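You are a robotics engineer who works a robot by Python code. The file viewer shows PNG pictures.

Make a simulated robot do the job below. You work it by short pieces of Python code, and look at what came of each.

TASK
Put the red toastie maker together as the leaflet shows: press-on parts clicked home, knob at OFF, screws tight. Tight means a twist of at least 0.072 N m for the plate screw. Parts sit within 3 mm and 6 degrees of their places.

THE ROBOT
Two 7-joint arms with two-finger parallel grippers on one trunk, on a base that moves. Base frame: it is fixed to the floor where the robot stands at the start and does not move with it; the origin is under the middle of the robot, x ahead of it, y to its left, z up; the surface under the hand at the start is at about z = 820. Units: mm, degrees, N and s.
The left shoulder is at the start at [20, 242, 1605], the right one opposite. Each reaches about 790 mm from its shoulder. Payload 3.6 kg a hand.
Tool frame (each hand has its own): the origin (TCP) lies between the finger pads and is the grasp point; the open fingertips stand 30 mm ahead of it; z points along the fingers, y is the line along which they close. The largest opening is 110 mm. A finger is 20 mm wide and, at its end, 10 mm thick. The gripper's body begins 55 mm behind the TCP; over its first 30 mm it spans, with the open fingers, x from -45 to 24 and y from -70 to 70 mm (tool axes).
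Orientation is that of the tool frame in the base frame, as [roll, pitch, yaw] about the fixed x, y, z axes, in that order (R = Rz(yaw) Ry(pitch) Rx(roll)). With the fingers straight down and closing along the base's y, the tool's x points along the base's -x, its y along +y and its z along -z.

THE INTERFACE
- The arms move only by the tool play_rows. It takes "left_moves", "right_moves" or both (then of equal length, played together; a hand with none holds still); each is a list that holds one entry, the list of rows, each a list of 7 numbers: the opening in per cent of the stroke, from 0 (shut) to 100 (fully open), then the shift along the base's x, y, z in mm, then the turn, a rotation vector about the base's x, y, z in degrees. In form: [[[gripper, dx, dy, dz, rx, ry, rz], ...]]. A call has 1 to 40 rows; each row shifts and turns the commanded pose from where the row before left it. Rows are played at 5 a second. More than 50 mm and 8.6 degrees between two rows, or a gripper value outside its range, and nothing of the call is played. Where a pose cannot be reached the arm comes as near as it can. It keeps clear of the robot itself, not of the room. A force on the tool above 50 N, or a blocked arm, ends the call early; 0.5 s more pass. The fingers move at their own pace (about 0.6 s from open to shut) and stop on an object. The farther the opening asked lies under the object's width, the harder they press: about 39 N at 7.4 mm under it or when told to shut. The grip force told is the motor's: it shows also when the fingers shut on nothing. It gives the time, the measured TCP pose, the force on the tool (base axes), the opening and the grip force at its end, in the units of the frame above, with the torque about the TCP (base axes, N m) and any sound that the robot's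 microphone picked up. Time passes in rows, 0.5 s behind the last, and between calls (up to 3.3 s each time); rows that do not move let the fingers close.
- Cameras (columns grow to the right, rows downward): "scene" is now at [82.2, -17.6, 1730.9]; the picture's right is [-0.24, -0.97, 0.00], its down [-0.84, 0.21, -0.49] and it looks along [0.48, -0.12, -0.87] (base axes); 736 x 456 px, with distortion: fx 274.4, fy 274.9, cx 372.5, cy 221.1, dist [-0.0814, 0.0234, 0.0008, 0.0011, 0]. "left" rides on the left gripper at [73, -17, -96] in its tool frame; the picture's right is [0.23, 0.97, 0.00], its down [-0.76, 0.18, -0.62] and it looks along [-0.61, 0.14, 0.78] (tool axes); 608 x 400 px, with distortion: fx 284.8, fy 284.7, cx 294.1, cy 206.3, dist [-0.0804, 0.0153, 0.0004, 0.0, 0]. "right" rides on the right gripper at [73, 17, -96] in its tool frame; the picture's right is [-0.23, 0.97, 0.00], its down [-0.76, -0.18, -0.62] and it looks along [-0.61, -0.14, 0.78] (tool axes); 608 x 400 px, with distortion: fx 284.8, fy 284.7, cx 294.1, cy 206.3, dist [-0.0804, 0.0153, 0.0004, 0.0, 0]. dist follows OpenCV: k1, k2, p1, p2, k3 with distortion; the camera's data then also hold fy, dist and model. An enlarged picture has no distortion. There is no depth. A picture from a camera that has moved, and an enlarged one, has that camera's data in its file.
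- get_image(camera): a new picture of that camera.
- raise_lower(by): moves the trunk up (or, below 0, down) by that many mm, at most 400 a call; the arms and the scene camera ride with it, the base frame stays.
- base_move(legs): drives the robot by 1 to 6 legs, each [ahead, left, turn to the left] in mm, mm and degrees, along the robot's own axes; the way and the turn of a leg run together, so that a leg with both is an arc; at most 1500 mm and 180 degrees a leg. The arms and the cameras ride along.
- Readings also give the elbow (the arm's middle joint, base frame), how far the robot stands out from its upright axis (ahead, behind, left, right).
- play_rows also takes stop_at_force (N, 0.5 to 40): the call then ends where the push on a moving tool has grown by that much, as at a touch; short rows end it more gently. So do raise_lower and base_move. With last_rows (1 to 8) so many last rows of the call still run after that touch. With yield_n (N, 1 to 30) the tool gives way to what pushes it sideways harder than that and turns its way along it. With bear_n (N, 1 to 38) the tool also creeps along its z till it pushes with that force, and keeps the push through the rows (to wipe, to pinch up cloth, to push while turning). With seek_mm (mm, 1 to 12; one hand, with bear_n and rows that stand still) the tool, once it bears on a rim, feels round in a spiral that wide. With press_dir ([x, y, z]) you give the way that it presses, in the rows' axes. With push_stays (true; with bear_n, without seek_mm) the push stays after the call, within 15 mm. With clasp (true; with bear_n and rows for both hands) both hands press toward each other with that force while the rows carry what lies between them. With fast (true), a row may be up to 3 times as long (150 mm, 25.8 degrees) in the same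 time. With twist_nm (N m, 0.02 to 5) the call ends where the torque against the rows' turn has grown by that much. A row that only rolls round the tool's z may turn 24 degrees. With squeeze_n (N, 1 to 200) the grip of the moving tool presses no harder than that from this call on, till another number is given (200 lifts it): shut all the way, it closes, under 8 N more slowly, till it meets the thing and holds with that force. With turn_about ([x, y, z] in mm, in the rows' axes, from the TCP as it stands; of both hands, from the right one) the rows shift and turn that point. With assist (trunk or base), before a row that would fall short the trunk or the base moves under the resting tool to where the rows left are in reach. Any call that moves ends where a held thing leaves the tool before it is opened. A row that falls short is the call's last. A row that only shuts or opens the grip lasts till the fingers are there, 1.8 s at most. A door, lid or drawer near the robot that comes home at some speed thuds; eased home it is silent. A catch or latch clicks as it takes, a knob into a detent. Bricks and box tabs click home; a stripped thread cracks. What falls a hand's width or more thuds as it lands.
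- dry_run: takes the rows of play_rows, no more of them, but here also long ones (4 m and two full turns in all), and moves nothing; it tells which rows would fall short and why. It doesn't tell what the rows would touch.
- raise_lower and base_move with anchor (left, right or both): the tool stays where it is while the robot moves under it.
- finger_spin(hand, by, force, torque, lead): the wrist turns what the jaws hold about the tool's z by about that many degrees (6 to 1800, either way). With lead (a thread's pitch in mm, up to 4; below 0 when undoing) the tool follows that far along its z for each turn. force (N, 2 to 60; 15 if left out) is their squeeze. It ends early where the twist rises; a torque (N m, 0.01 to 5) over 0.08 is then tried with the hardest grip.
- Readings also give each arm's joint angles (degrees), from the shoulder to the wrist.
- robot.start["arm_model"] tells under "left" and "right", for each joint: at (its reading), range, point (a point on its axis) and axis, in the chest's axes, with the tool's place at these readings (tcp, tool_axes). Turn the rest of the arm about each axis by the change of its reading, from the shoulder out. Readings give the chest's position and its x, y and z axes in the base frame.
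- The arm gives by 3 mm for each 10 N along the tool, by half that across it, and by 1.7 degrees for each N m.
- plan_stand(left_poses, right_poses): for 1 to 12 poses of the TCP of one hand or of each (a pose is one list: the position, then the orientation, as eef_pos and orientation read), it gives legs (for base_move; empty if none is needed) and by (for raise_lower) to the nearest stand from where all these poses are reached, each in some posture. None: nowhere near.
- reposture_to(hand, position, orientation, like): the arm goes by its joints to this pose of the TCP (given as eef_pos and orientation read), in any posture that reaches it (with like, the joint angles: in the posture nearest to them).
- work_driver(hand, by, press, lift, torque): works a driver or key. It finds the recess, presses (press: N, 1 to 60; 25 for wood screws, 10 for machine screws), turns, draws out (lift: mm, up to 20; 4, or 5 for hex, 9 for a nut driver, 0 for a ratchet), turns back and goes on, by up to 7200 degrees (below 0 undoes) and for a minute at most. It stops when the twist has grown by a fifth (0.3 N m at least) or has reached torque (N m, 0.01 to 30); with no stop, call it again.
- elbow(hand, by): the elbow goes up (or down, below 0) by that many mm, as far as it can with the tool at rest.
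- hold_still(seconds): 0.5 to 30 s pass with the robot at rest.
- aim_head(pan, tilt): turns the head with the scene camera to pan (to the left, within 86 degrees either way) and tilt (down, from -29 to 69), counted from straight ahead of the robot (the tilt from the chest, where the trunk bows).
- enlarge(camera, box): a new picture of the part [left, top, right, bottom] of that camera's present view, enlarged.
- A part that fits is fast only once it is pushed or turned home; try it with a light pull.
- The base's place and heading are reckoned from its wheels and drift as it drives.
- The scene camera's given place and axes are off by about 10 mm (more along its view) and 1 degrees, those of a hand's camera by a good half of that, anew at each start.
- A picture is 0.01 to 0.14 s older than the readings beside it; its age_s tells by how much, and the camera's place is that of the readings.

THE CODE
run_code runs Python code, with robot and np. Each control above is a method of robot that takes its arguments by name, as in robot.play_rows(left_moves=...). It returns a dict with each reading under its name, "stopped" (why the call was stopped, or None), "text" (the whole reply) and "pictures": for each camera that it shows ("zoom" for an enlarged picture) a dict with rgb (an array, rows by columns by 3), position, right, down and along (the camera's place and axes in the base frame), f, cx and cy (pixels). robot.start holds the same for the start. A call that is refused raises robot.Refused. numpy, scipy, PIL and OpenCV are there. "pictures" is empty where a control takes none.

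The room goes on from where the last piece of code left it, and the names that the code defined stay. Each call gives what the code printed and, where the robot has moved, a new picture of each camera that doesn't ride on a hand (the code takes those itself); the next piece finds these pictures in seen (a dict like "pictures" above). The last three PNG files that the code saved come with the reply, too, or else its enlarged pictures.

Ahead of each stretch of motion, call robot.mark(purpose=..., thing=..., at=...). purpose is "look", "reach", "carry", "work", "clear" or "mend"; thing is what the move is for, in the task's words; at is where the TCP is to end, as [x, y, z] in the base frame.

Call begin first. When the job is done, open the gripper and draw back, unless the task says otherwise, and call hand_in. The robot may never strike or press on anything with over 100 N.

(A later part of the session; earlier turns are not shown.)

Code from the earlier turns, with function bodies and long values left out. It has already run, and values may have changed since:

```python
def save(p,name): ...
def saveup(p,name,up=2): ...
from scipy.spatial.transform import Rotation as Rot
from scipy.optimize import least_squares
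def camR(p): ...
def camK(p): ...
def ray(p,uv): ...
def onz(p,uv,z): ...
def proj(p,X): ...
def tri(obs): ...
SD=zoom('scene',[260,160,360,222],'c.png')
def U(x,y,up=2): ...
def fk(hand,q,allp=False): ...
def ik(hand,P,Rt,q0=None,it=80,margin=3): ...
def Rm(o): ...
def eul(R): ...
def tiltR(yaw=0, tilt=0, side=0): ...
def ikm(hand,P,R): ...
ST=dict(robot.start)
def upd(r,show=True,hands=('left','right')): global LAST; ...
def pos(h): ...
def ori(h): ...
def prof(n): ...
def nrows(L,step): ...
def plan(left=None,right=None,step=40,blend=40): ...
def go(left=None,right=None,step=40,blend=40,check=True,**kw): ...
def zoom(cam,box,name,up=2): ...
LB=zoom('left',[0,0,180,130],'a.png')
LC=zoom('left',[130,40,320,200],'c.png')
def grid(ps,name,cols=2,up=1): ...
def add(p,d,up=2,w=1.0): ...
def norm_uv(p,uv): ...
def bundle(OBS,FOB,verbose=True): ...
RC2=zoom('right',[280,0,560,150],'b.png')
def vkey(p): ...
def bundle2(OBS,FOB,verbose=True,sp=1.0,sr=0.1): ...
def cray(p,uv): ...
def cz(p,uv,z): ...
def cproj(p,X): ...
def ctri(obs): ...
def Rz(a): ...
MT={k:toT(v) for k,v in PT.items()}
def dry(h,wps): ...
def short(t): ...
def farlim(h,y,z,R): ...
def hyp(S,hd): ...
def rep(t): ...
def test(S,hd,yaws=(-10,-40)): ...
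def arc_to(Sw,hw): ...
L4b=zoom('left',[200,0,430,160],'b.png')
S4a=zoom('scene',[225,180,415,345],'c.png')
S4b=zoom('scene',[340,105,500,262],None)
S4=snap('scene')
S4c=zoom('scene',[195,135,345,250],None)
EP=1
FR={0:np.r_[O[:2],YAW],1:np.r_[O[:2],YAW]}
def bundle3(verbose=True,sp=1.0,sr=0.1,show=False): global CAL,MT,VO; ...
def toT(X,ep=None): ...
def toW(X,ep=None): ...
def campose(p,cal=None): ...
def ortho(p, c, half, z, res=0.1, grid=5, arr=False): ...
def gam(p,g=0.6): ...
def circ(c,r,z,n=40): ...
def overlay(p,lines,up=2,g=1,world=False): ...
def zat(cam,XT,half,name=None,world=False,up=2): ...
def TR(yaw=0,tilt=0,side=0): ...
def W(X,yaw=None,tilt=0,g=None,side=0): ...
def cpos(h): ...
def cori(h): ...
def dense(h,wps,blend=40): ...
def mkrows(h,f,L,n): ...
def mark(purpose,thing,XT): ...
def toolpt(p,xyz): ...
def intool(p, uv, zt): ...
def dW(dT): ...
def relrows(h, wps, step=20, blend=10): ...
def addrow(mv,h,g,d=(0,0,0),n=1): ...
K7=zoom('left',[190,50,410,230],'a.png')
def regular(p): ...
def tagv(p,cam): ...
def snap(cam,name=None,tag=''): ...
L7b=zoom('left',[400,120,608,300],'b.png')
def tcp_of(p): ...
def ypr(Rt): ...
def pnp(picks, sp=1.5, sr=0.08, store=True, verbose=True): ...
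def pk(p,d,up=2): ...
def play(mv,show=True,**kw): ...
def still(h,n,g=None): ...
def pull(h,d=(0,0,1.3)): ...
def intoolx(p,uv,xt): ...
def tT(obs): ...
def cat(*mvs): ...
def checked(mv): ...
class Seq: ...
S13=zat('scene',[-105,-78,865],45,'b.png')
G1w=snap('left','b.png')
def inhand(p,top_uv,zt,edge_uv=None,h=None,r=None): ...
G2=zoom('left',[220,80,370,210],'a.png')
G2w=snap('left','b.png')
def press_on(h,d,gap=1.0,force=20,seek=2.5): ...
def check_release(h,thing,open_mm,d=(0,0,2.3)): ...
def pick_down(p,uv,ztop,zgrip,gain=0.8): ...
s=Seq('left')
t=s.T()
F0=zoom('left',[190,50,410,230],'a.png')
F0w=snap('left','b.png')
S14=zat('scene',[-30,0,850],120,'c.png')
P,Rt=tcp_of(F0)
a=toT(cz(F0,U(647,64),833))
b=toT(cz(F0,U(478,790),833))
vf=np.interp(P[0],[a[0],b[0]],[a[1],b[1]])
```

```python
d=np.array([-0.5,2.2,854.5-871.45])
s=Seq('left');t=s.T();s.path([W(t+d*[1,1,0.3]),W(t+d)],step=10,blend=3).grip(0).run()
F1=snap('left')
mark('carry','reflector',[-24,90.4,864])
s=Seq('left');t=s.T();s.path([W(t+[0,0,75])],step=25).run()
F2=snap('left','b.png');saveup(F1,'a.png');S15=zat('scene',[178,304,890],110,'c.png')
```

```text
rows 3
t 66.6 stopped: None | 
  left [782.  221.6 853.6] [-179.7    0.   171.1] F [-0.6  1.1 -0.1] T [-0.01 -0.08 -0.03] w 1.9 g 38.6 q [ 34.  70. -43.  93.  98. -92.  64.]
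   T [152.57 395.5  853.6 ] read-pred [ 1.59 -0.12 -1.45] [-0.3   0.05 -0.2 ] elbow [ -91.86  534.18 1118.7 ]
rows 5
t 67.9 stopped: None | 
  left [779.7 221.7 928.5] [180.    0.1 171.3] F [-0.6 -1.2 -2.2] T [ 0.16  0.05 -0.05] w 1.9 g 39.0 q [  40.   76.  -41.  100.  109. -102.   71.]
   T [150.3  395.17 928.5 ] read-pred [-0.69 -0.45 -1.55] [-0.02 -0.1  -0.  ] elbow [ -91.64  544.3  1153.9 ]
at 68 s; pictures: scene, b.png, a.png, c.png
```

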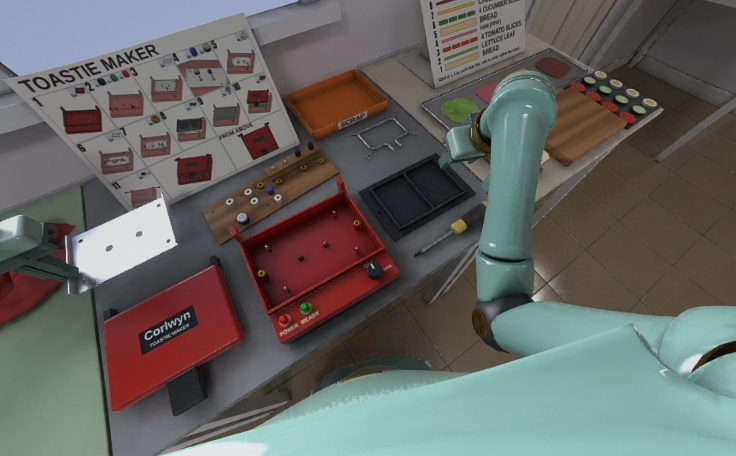

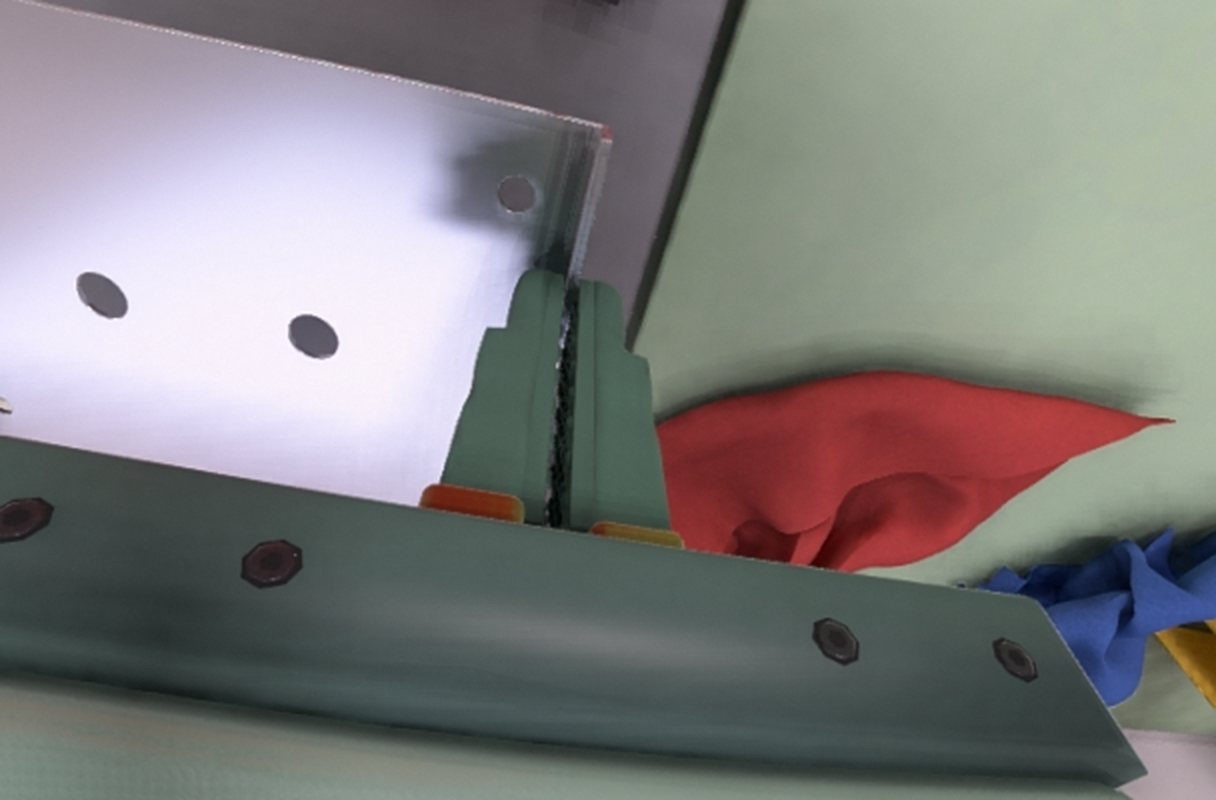

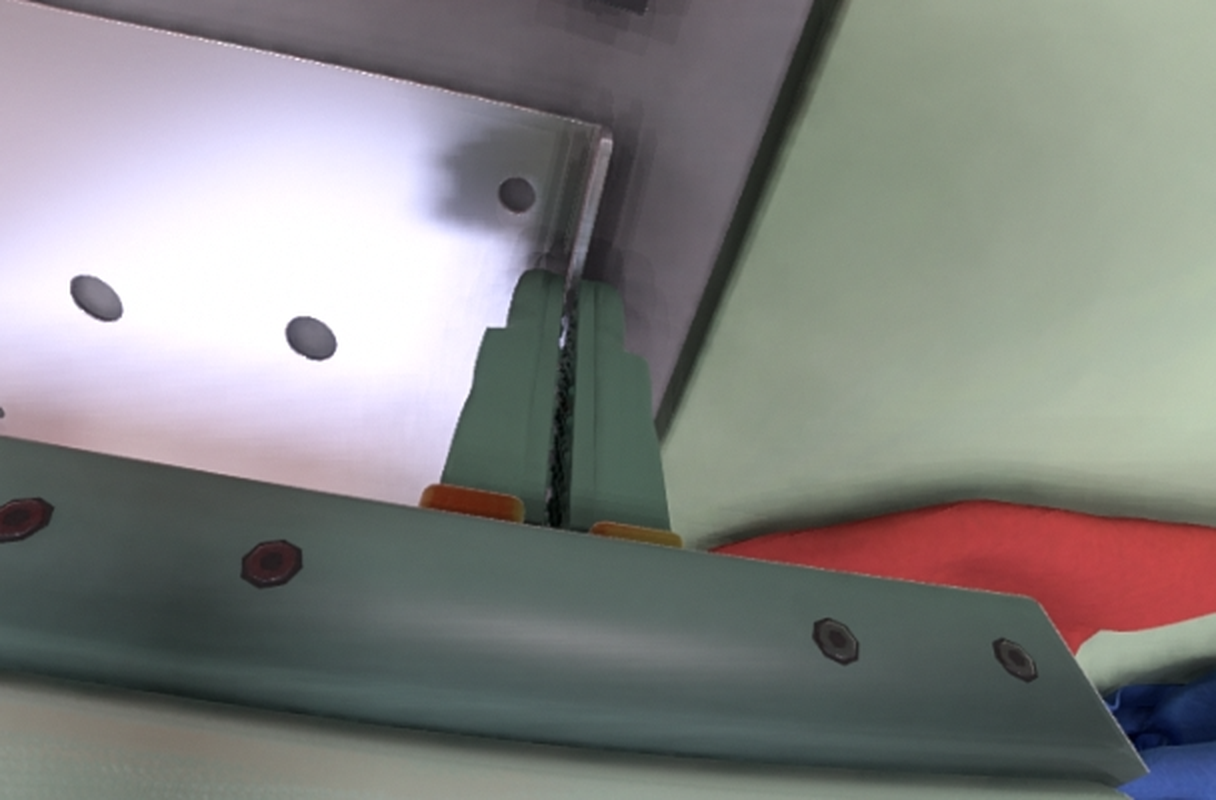

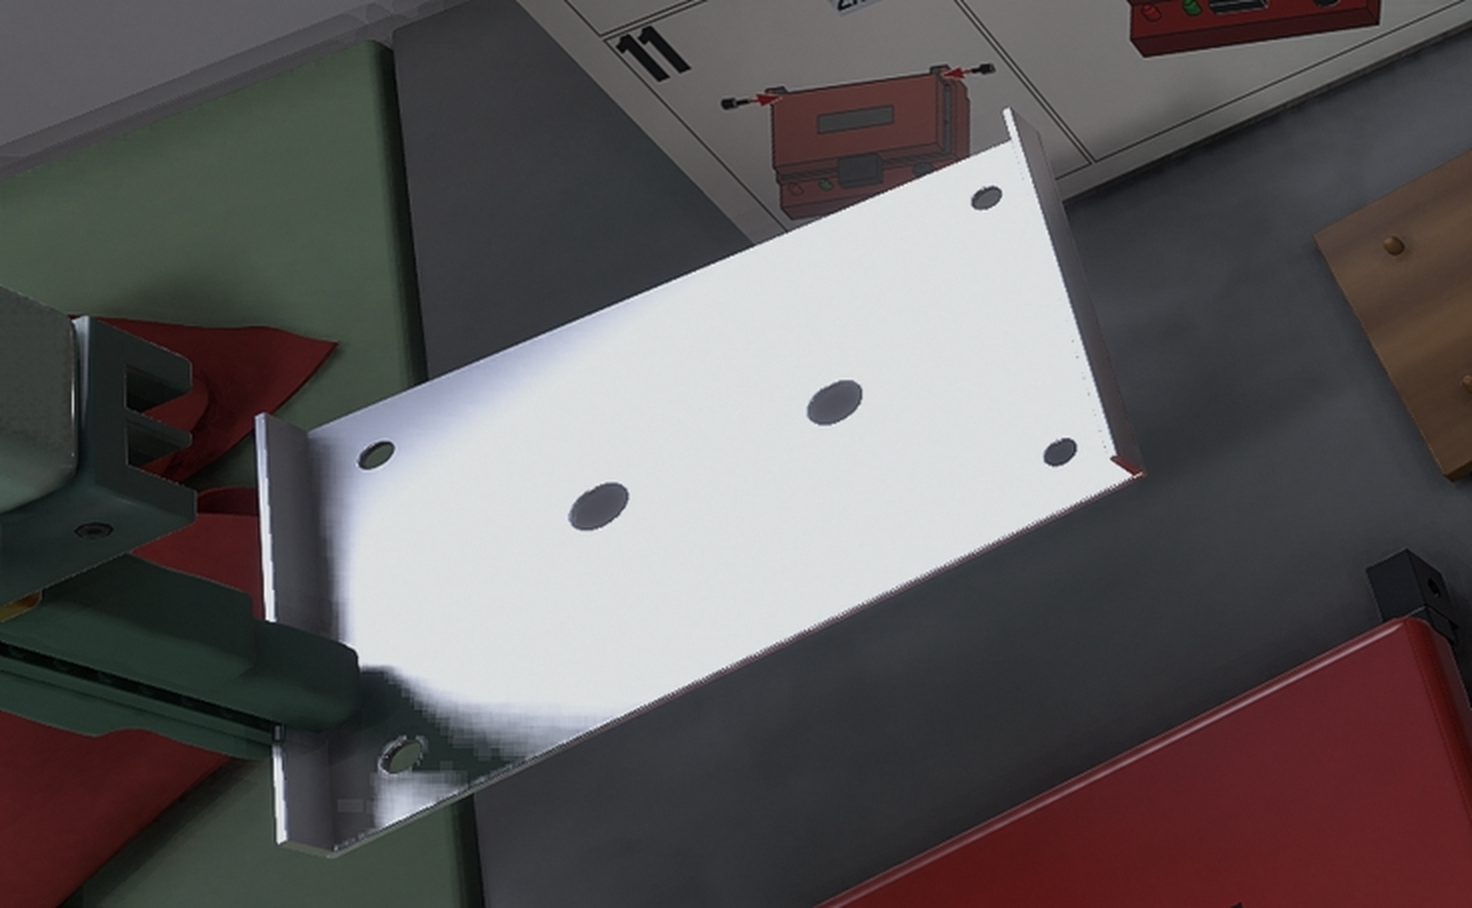

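```python
def rayT(p,uv):
    o,v=cray(p,uv);return toT(o,p['ep']),v@Rz(FR[p['ep']][2])
def fit_rigid(obs,c0,R0=np.eye(3),sp=30,sr=10,verbose=True):
    # obs: (picture, model point, pixel, sigma mm) -> centre, rotation in the table frame
    rs=[(rayT(p,uv),np.array(m,float),sg) for p,m,uv,sg in obs];c0=np.array(c0,float)
    def res(x):
        R=Rot.from_rotvec(x[3:],degrees=True).as_matrix()@R0
        return np.r_[np.concatenate([np.cross(c0+x[:3]+R@m-o,v)/sg for (o,v),m,sg in rs]),x[:3]/sp,x[3:]/sr]
    s=least_squares(res,np.zeros(6),loss='soft_l1');R=Rot.from_rotvec(s.x[3:],degrees=True).as_matrix()@R0
    if verbose: print('rigid',c0+s.x[:3],'rot',Rot.from_matrix(R).as_rotvec(degrees=True),'res',np.linalg.norm(res(s.x)[:-6].reshape(-1,3),axis=1).round(1))
    return c0+s.x[:3],R
RM=dict(FL=(-48,75,0),BL=(48,75,0),FR=(-48,-75,0),BR=(48,-75,0),cL=(0,28,0),cR=(0,-28,0))
def ob(p,M,d,sg,up=2): return [(p,M[k],U(v[0],v[1],up),sg) for k,v in d.items()]
c1,R1_=fit_rigid(ob(F1,RM,dict(FL=(517,195),cL=(311,338),cR=(96,298)),0.2),[178,304,822.2],Rz(2),sp=np.array([30,30,0.3]),sr=np.array([0.2,0.2,10]))
P,Rt=tcp_of(F1);print('in tool',Rt.T@(c1-P))
c2,R2_=fit_rigid(ob(F2,RM,dict(FL=(516,194),cL=(313,336),cR=(102,295)),0.2)+ob(S15,RM,dict(BL=(376,455),BR=(987,197),FR=(1060,452),FL=(403,753),cL=(599,506),cR=(835,402)),0.8),[178,304,896],Rz(2))
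P,Rt=tcp_of(F2);cin=Rt.T@(c2-P);Rin=Rt.T@R2_;print('in tool',cin,ypr(Rt))
def hand_for(cT,RT,cin,Rin):
    # the TCP pose (world) that puts the held thing at cT, RT (table frame)
    Rt=RT@Rin.T;return toW(np.array(cT,float)-Rt@cin),Rz(FR[EP][2])@Rt
p_,R_=hand_for([0,0,872],np.eye(3),cin,Rin);print(toT(p_),ypr(Rz(-FR[EP][2])@R_))
```

```text
rigid [178.08 304.81 821.83] rot [0.04 0.03 1.82] res [0.7 0.9 0.6]
in tool [-22.53 -90.73  32.44]
rigid [176.63 306.09 894.45] rot [1.16 0.37 2.14] res [0.2 0.6 0.4 0.7 0.6 0.6 1.5 0.7 0.6]
in tool [-22.95 -90.87  34.47] [ 2.01  0.07 -0.05]
[-22.99  91.63 904.37] [-0.12  0.42 -1.21]
at 68 s; pictures: none, as the robot has not moved
```

```python
def HF(cT,RT=np.eye(3),g=None): return hand_for(cT,RT,cin,Rin)+(g,)
s=Seq('left');s.path([HF([150,270,908],Rz(2)),HF([0,0,908]),HF([0,0,861])],step=32,blend=22).run()
F3=snap('left','a.png');F3a=zoom('left',[190,30,410,200],'b.png');S16=zat('scene',[-10,0,855],120,'c.png')
```

```text
rows 16
t 71.5 stopped: None | 
  left [552.8 -46.3 891.4] [-178.5    0.5  169.4] F [-0.2 -0.1 -1.8] T [ 0.15 -0.01  0.  ] w 1.9 g 38.7 q [  51.   37.  -69.  126.   99. -126.  141.]
   T [-22.84  89.66 891.4 ] read-pred [ 0.15 -1.96 -1.97] [-0.3  -0.02  0.23] elbow [ -17.62  383.25 1037.4 ]
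at 71 s; pictures: scene, a.png, b.png, c.png
```

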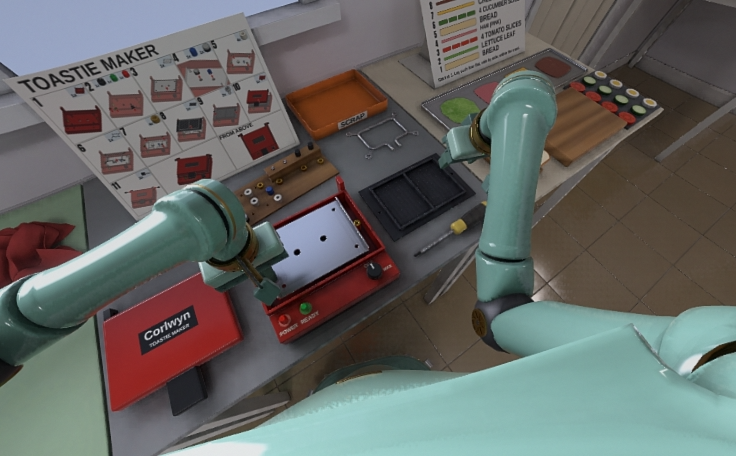

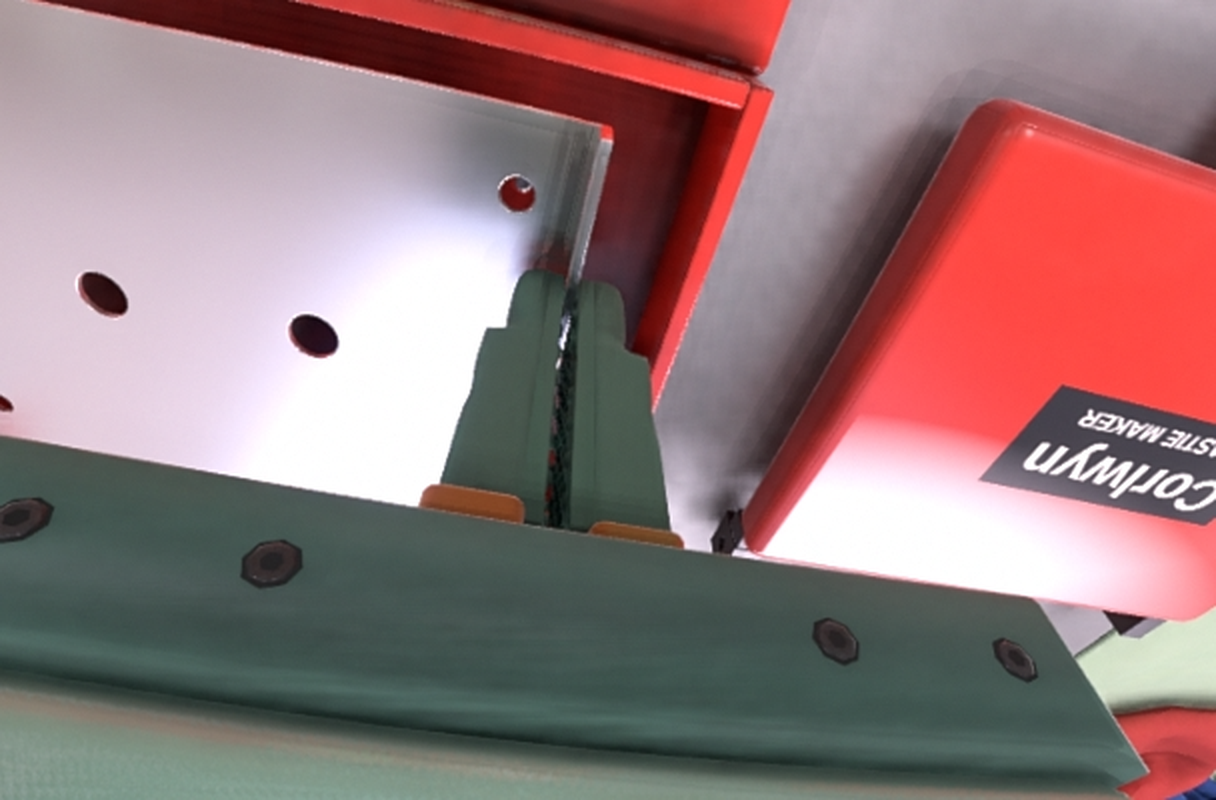

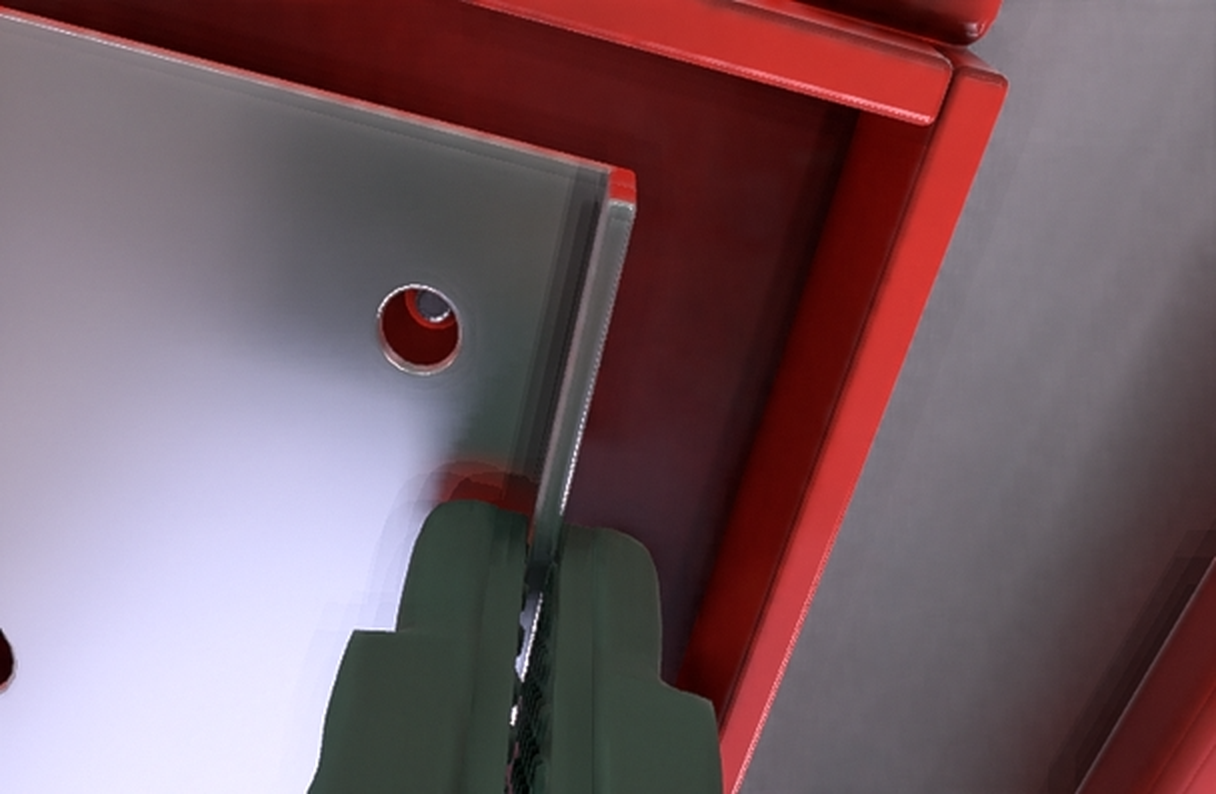

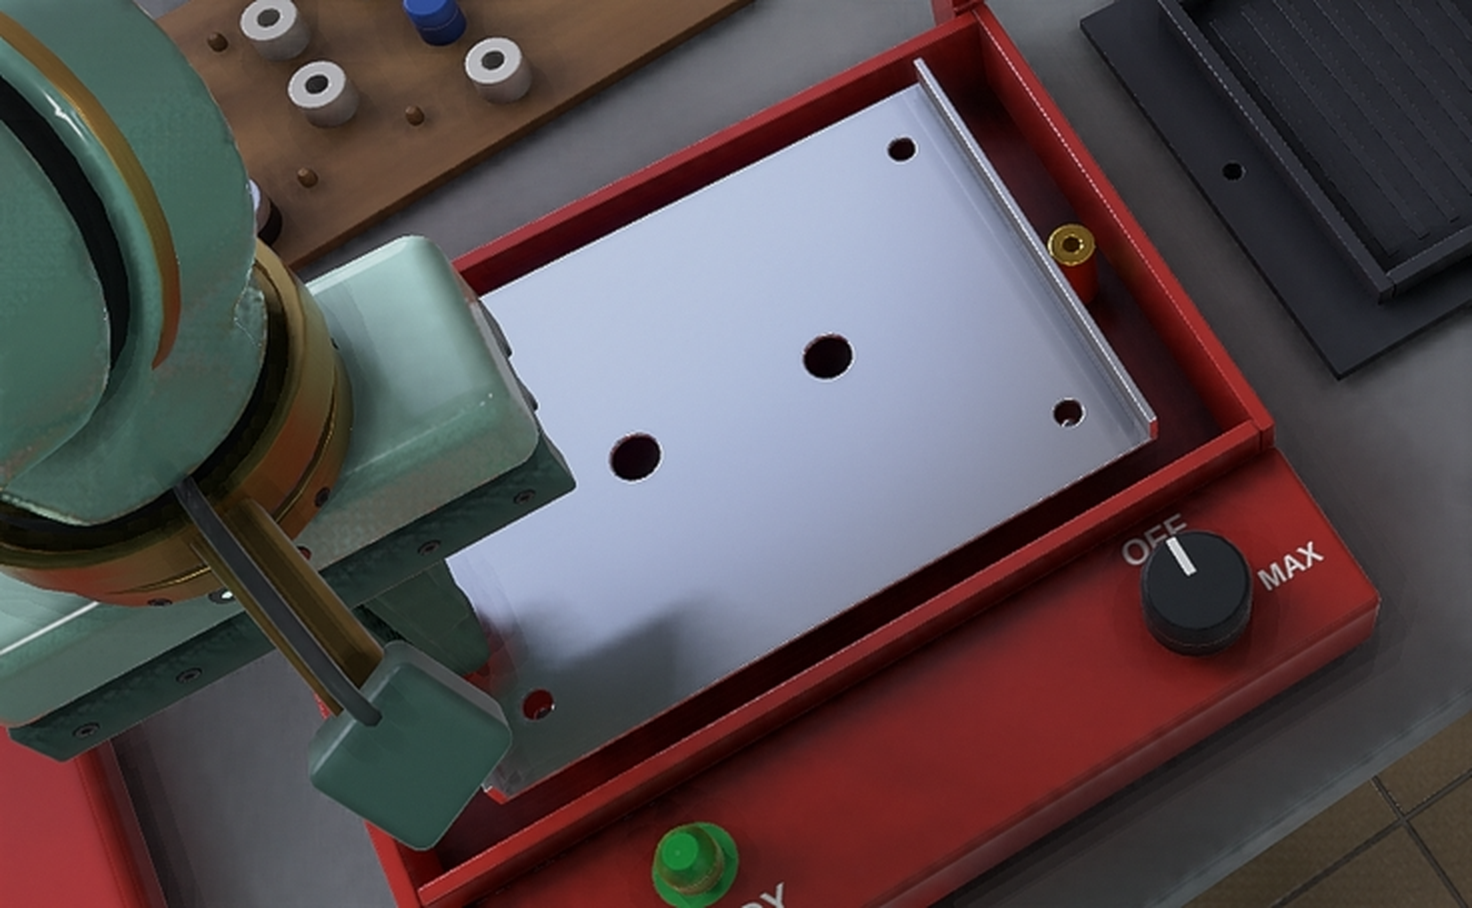

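```python
MT['knobtop']=np.array([-107.6,-77.9,871])
pnp(pk(S16,dict(bossR=(1071,244),w4=(492,61),w3=(316,85),w2=(266,17),plholeL=(1232,171)))+[(S16,np.r_[MT['ready'][:2],868],U(678,852))],sp=0.8)
pnp(pk(F3a,dict(postFL=(432,305)))+pk(F3,dict(labFR=(1062,386),labBR=(978,480))),sp=0.8)
c3,R3_=fit_rigid(ob(F3a,RM,dict(FL=(420,329)),0.15)+ob(F3,RM,dict(cL=(314,335),cR=(103,293)),0.4)+ob(S16,RM,dict(BR=(902,149),FR=(1069,412),FL=(539,705),cL=(636,457),cR=(828,356)),0.3),[0,0,860])
for k in ('FL','BL','FR','BR'): print(k,c3+R3_@RM[k]-MT['post'+k])
print(tcp_of(F3a)[0])
```

```text
pnp [-0.01 -0.01 -0.   -0.66 -0.12  0.08] res [ 0.5  1.4 -0.3 -1.1 -0.7 -0.7  0.5  0.3 -0.6 -0.2  0.7  0.4]
pnp [ 0.08 -0.05 -0.13 -0.22  1.11  0.8 ] res [ 0.3 -1.7 -4.   0.1  1.4  1.4]
rigid [  0.95  -0.69 859.44] rot [-1.24 -0.24 -0.24] res [1.2 0.4 1.1 0.8 1.7 0.8 0.8 0.7]
FL [ 1.22 -0.62  4.83]
BL [ 1.32 -0.79  5.12]
FR [ 0.66 -0.49  7.58]
BR [ 0.6  -0.85  8.26]
[-22.87  91.33 892.87]
at 71 s; pictures: none, as the robot has not moved
```

```python
def moved(h,cT,dT,rot=(0,0,0)):
    # the commanded pose after the held thing's point cT (table frame) shifts by dT and turns by rot (deg, table axes)
    Rw=Rot.from_rotvec(dW(rot),degrees=True).as_matrix();c=toW(cT)
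    return (c+Rw@(cpos(h)-c)+dW(dT),Rw@cori(h),None)
rot=-Rot.from_matrix(R3_).as_rotvec(degrees=True)*[0.8,1,1]
s=Seq('left');s.path([moved('left',c3,[-0.95,0.7,-2],rot),moved('left',c3,[-0.95,0.7,-34],rot)],step=5,blend=1).run(stop_at_force=5)
F4=snap('left','a.png');S17=zat('scene',[-10,0,855],120,'c.png')
```

```text
rows 11
t 74.2 stopped: stopped in row 11 (left hand): the force on the tool changed by as much as was asked; the commanded pose now lies on the row's line, as far along as the tool got | 
  left [551.9 -44.1 864.9] [-179.5    0.2  169.3] F [ 0.9 -0.4 -0.5] T [0.06 0.03 0.02] w 1.9 g 38.7 q [  47.   36.  -69.  122.   93. -123.  136.]
   T [-24.13  91.66 864.9 ] read-pred [0.05 0.03 3.84] [-0.28  0.04 -0.1 ] elbow [ -29.63  384.34 1021.9 ]
at 74 s; pictures: scene, a.png, c.png
```

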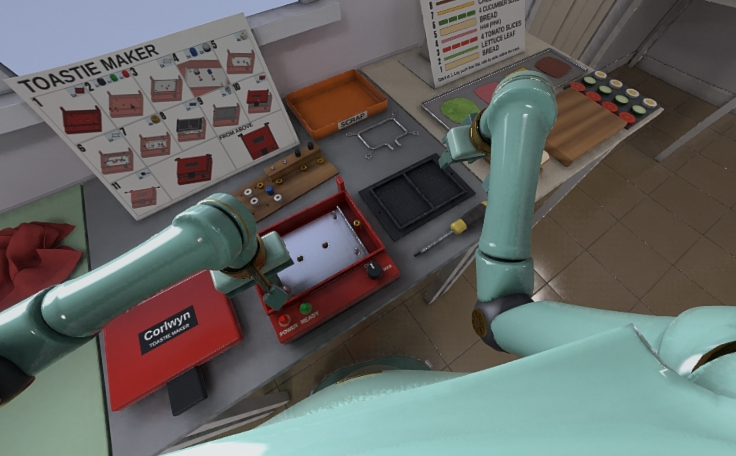

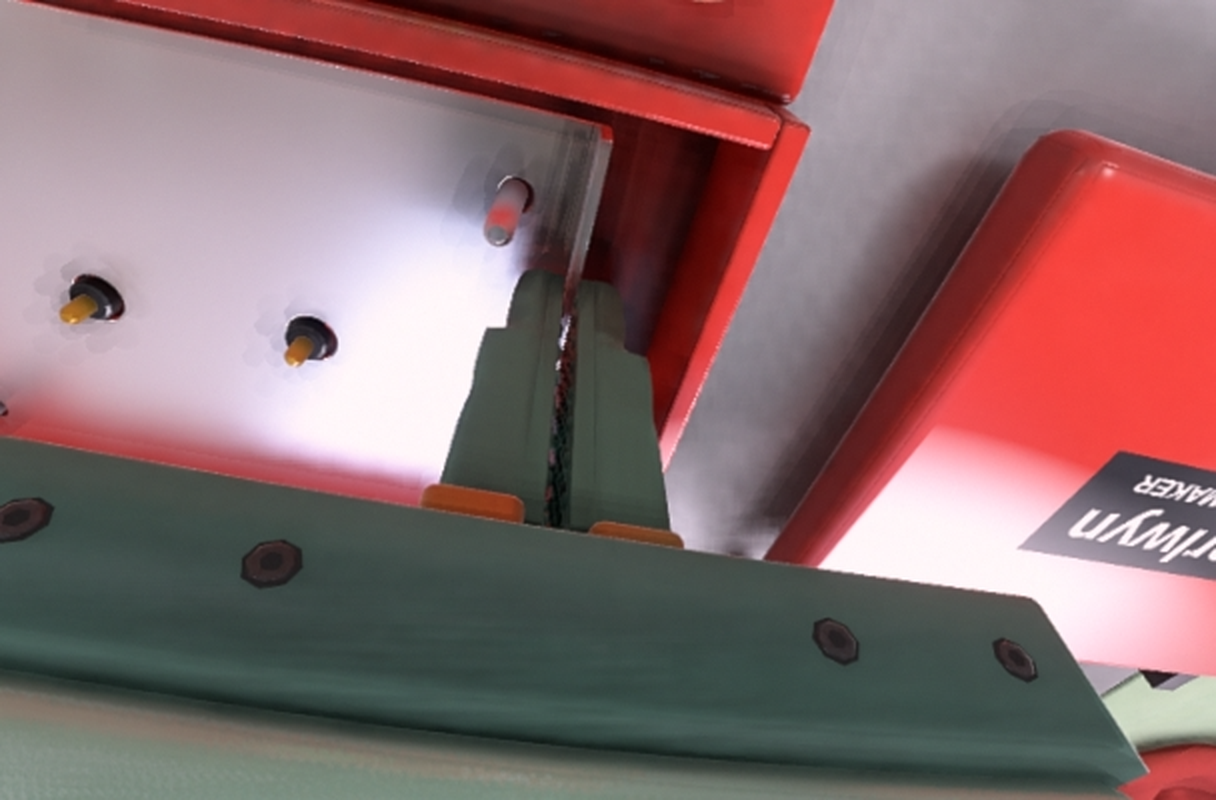

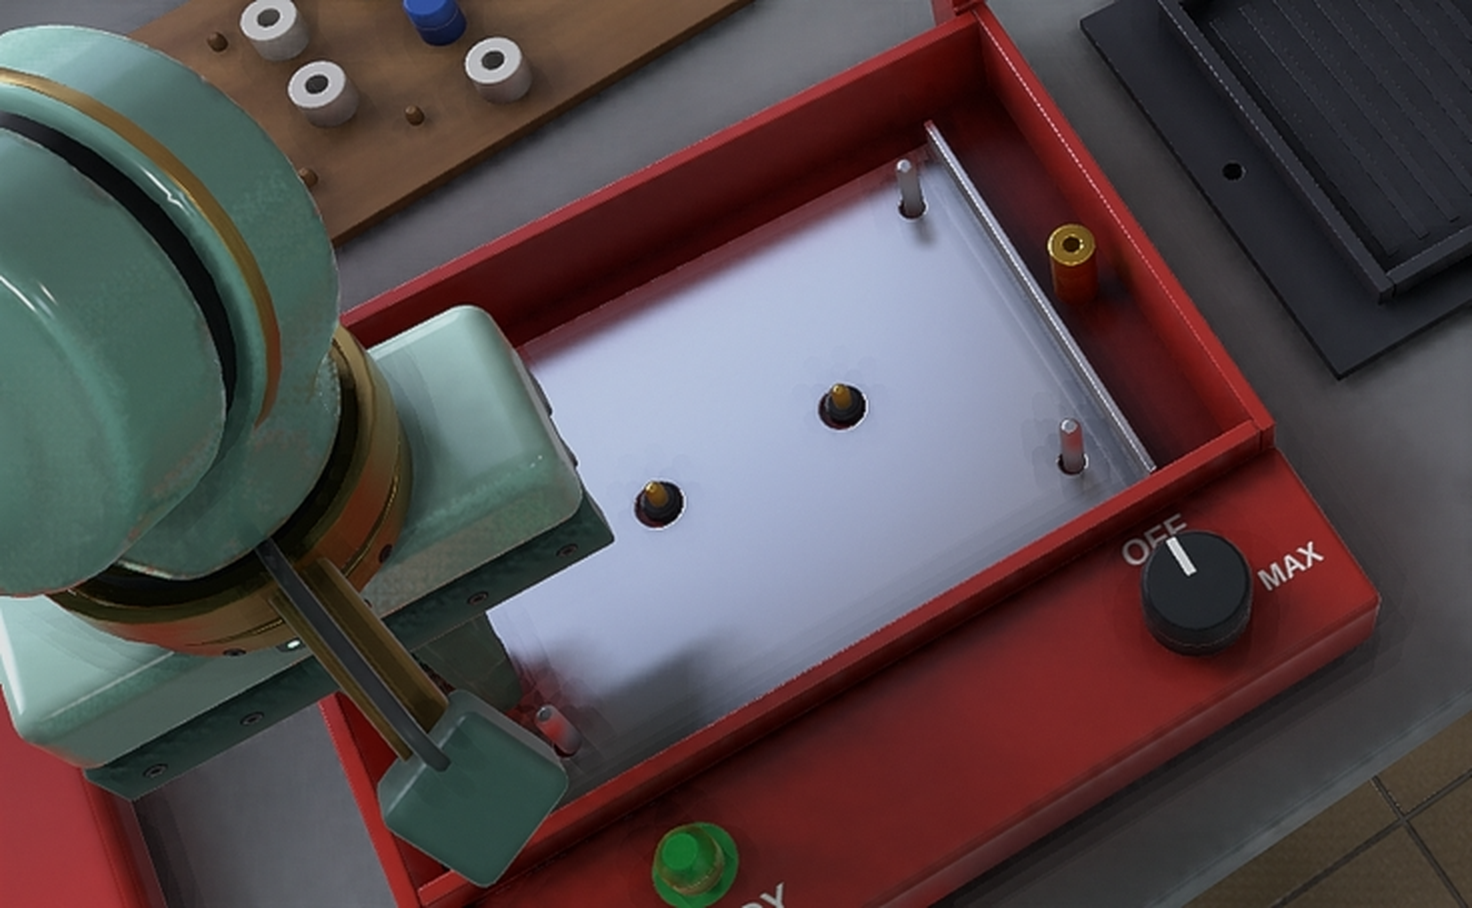

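```python
RAD=dict(w1=8.5,w2=8.5,w3=8.5,w4=8.5,b1=7,b2=7,b3=7,b4=7,blue=7,thermo=10.5)
GONE=set()
def clearance(c,psi,opening,ztip,skip=()):
    f=np.array([np.cos(np.radians(psi)),np.sin(np.radians(psi))]);l=np.array([-f[1],f[0]]);best=(99,'')
    obs=[(k,MT[k],r) for k,r in RAD.items() if k not in GONE and k not in skip]+[('peg%d'%i,MT['peg%d'%i],2.3) for i in range(8)]
    for k,X,r in obs:
        if X[2]<ztip-2: continue
        d=X[:2]-np.array(c[:2]);a=max(abs(d@f)-10,0);b=max(opening/2-abs(d@l),abs(d@l)-opening/2-10.5,0)
        best=min(best,(round(float(np.hypot(a,b)-r),1),k))
    return best
for k,op,zt in (('thermo',29,830),('blue',22,830),('w1',25,832.5),('w2',25,832.5),('w3',25,832.5),('w4',25,832.5)):
    print(k,MT[k].round(1),[(psi,)+clearance(MT[k],psi,op,zt,[k]) for psi in range(-90,20,15)])
mark('clear','reflector',toT(cpos('left'))+[0,0,50]);Seq('left').grip(7).run(check=False,show=False)
TH=MT['thermo'].copy()
mark('reach','thermostat',[TH[0],TH[1],860])
s=Seq('left');t=s.T();s.path([W(t+[0,0,66],0,g=7),W([110,95,945],-55,g=26),W([TH[0],TH[1],930],-75,g=29),W([TH[0],TH[1],877],-75)],blend=24).run()
T0=zoom('left',[190,50,410,230],'a.png');S18=zat('scene',[-10,0,845],120,'c.png')
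```

```text
thermo [148.4  99.7 840.2] [(-90, 10.7, 'peg5'), (-75, 7.1, 'peg5'), (-60, 3.6, 'peg5'), (-45, 1.0, 'peg5'), (-30, -0.7, 'peg5'), (-15, -1.6, 'peg5'), (0, -2.3, 'peg6'), (15, -2.3, 'peg6')]
blue [187.6  22.6 841.4] [(-90, -0.1, 'w4'), (-75, 1.3, 'w4'), (-60, 0.5, 'w4'), (-45, -0.8, 'w4'), (-30, 2.3, 'b1'), (-15, 6.5, 'b2'), (0, 3.0, 'b2'), (15, 4.0, 'b2')]
w1 [206.4 112.2 838. ] [(-90, 24.6, 'thermo'), (-75, 25.7, 'thermo'), (-60, 21.8, 'w2'), (-45, 16.2, 'w2'), (-30, 12.2, 'w2'), (-15, 11.4, 'w2'), (0, 13.2, 'w2'), (15, 12.5, 'w2')]
w2 [209.6  67.5 837.8] [(-90, 0.7, 'w3'), (-75, 0.8, 'w3'), (-60, -1.0, 'w3'), (-45, 1.4, 'w3'), (-30, 4.4, 'b1'), (-15, 0.0, 'b1'), (0, 1.2, 'b1'), (15, 1.9, 'b1')]
w3 [177.4  62.8 838. ] [(-90, 0.7, 'w2'), (-75, 0.8, 'w2'), (-60, -1.0, 'w2'), (-45, 1.4, 'w2'), (-30, 7.0, 'w2'), (-15, 9.7, 'blue'), (0, 10.2, 'blue'), (15, 11.4, 'thermo')]
w4 [157.7  13.3 838.1] [(-90, -0.1, 'blue'), (-75, 1.3, 'blue'), (-60, 0.5, 'blue'), (-45, -0.4, 'blue'), (-30, 4.2, 'blue'), (-15, 9.5, 'blue'), (0, 13.2, 'blue'), (15, 17.1, 'blue')]
rows 1
rows 17
t 78.5 stopped: None | 
  left [723.3 -67.8 875.8] [179.9   0.   94.5] F [-0.4  1.4  0.2] T [-0.01  0.01  0.  ] w 29.1 g 0.1 q [  46.   23.  -40.   90.   92. -135.   31.]
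   T [148.69 100.23 875.8 ] read-pred [ 0.3  0.5 -1.2] [ 0.01 -0.1   0.21] elbow [ -26.42  325.41 1007.3 ]
at 79 s; pictures: scene, a.png, c.png
```

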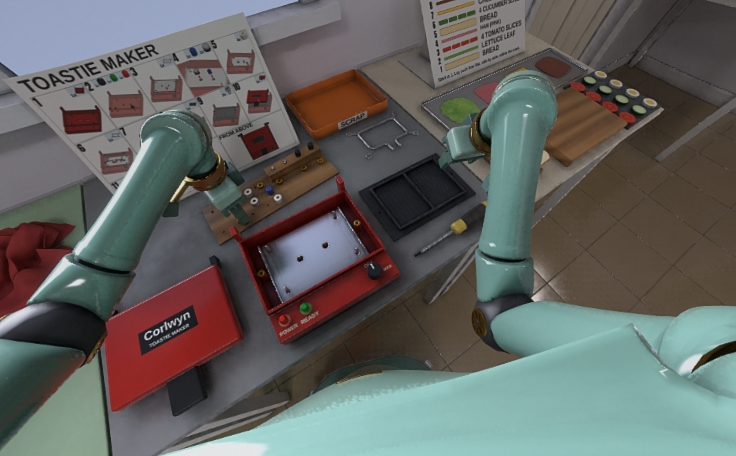

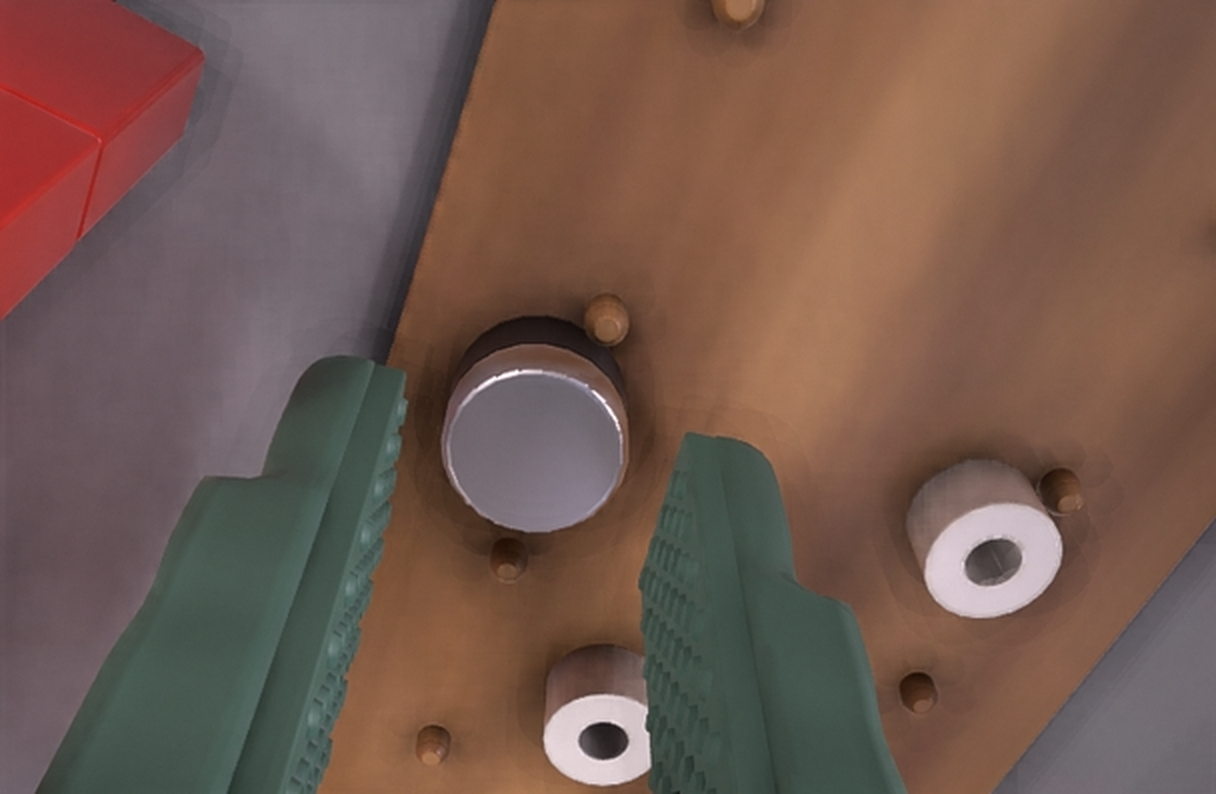

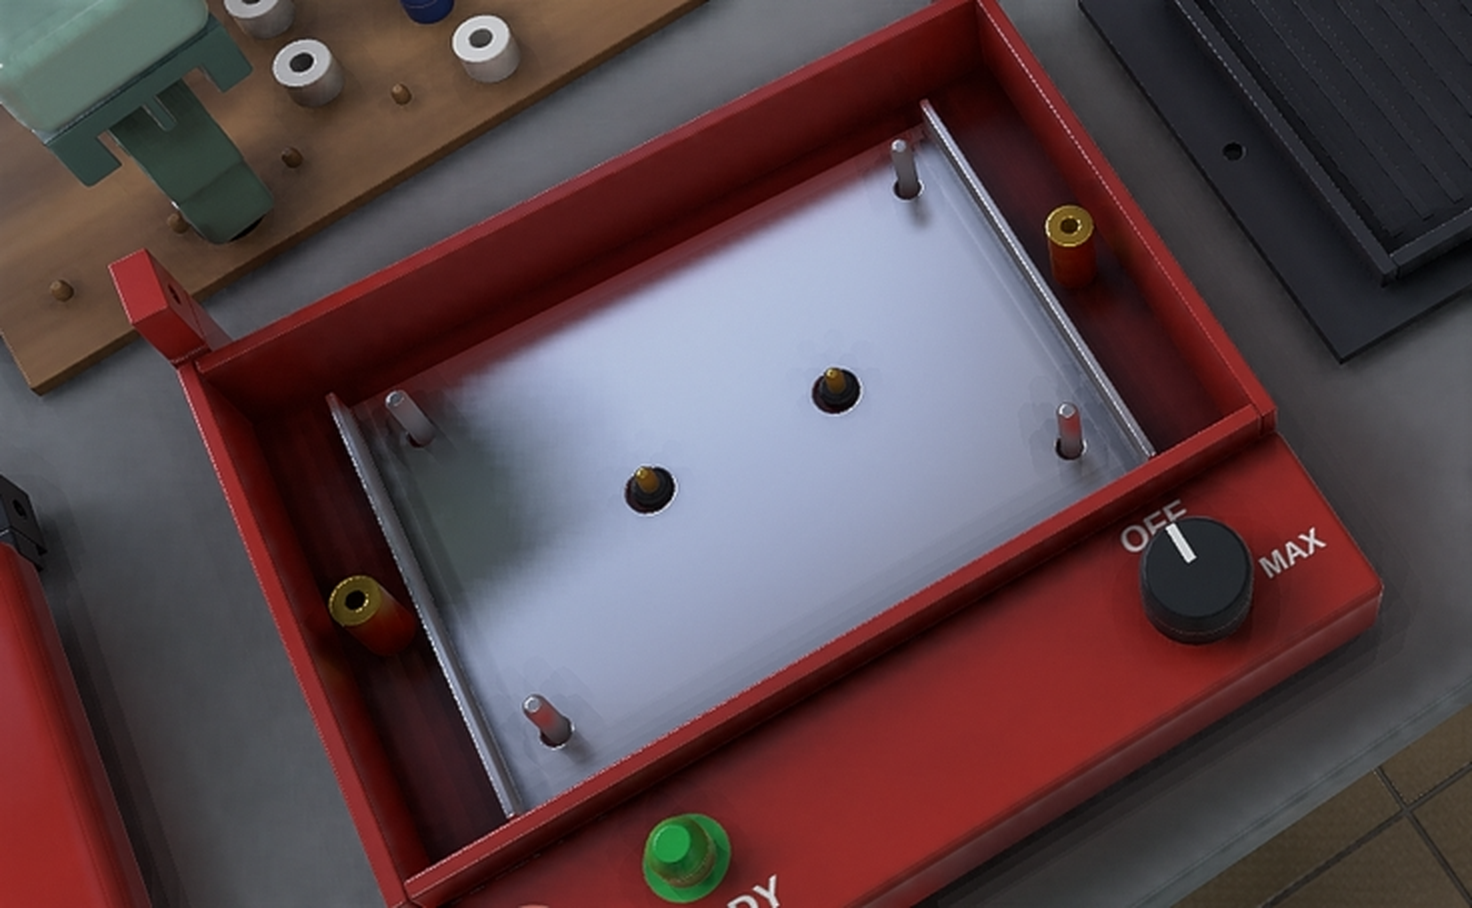

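```python
pnp(pk(T0,dict(thermo=(535,452),w1=(993,561),w3=(604,740))),sp=0.8)
def pick_down(p,uv,ztop,zgrip,gain=0.9,**kw):
    h=p['cam'];P=tcp_of(p)[0];X=toT(cz(p,uv,ztop));d=(X-P)*gain;d[2]=zgrip-P[2];print('part',X,'tcp',P,'d',d)
    s=Seq(h);t=s.T();s.path([W(t+d*[1,1,0.3]),W(t+d)],step=10,blend=3).grip(0).run(**kw)
pick_down(T0,U(535,452),840.2,860)
T1=zoom('left',[220,110,340,210],'a.png');print(toT(T1['P']));GONE.add('thermo')
assert 19<ST['left_gripper_width']<22
mark('carry','thermostat',[0.3,28.2,867])
s=Seq('left');t=s.T();s.path([W(t+[0,0,72]),W([0.3,28.2,932],-60),W([0.3,28.2,903],-60)],blend=26).run()
T2=zoom('left',[210,70,380,220],'b.png');T2w=snap('left','c.png')
```

```text
pnp [-0.02 -0.01 -0.06 -0.07 -0.71  0.14] res [ 1.1 -0.5 -0.1  0.5 -1.   0. ]
part [148.27  99.59 840.2 ] tcp [148.27  98.82 875.88] d [ -0.     0.7  -15.88]
rows 3
t 79.8 stopped: None | 
  left [723.6 -66.4 859.9] [179.9   0.   94.5] F [0.3 0.3 0.4] T [0.01 0.01 0.04] w 20.7 g 39.2 q [  44.   23.  -40.   88.   88. -131.   27.]
   T [148.72 101.66 859.9 ] read-pred [ 0.34  1.23 -1.22] [ 0.01 -0.1   0.21] elbow [-29.8  322.32 998.8 ]
[148.73 101.39 859.22]
rows 10
t 82.2 stopped: None | 
  left [ 567.6 -112.7  898.9] [179.5   0.  109.3] F [ 0.2  0.5 -0.8] T [0.03 0.   0.01] w 20.7 g 39.1 q [  53.   23.  -66.  112.  104. -136.   83.]
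   T [  4.05  27.17 898.9 ] read-pred [ 3.75 -1.03 -4.1 ] [ 0.17 -0.47  0.01] elbow [ -11.02  310.2  1022.5 ]
at 82 s; pictures: scene, a.png, b.png, c.png
```

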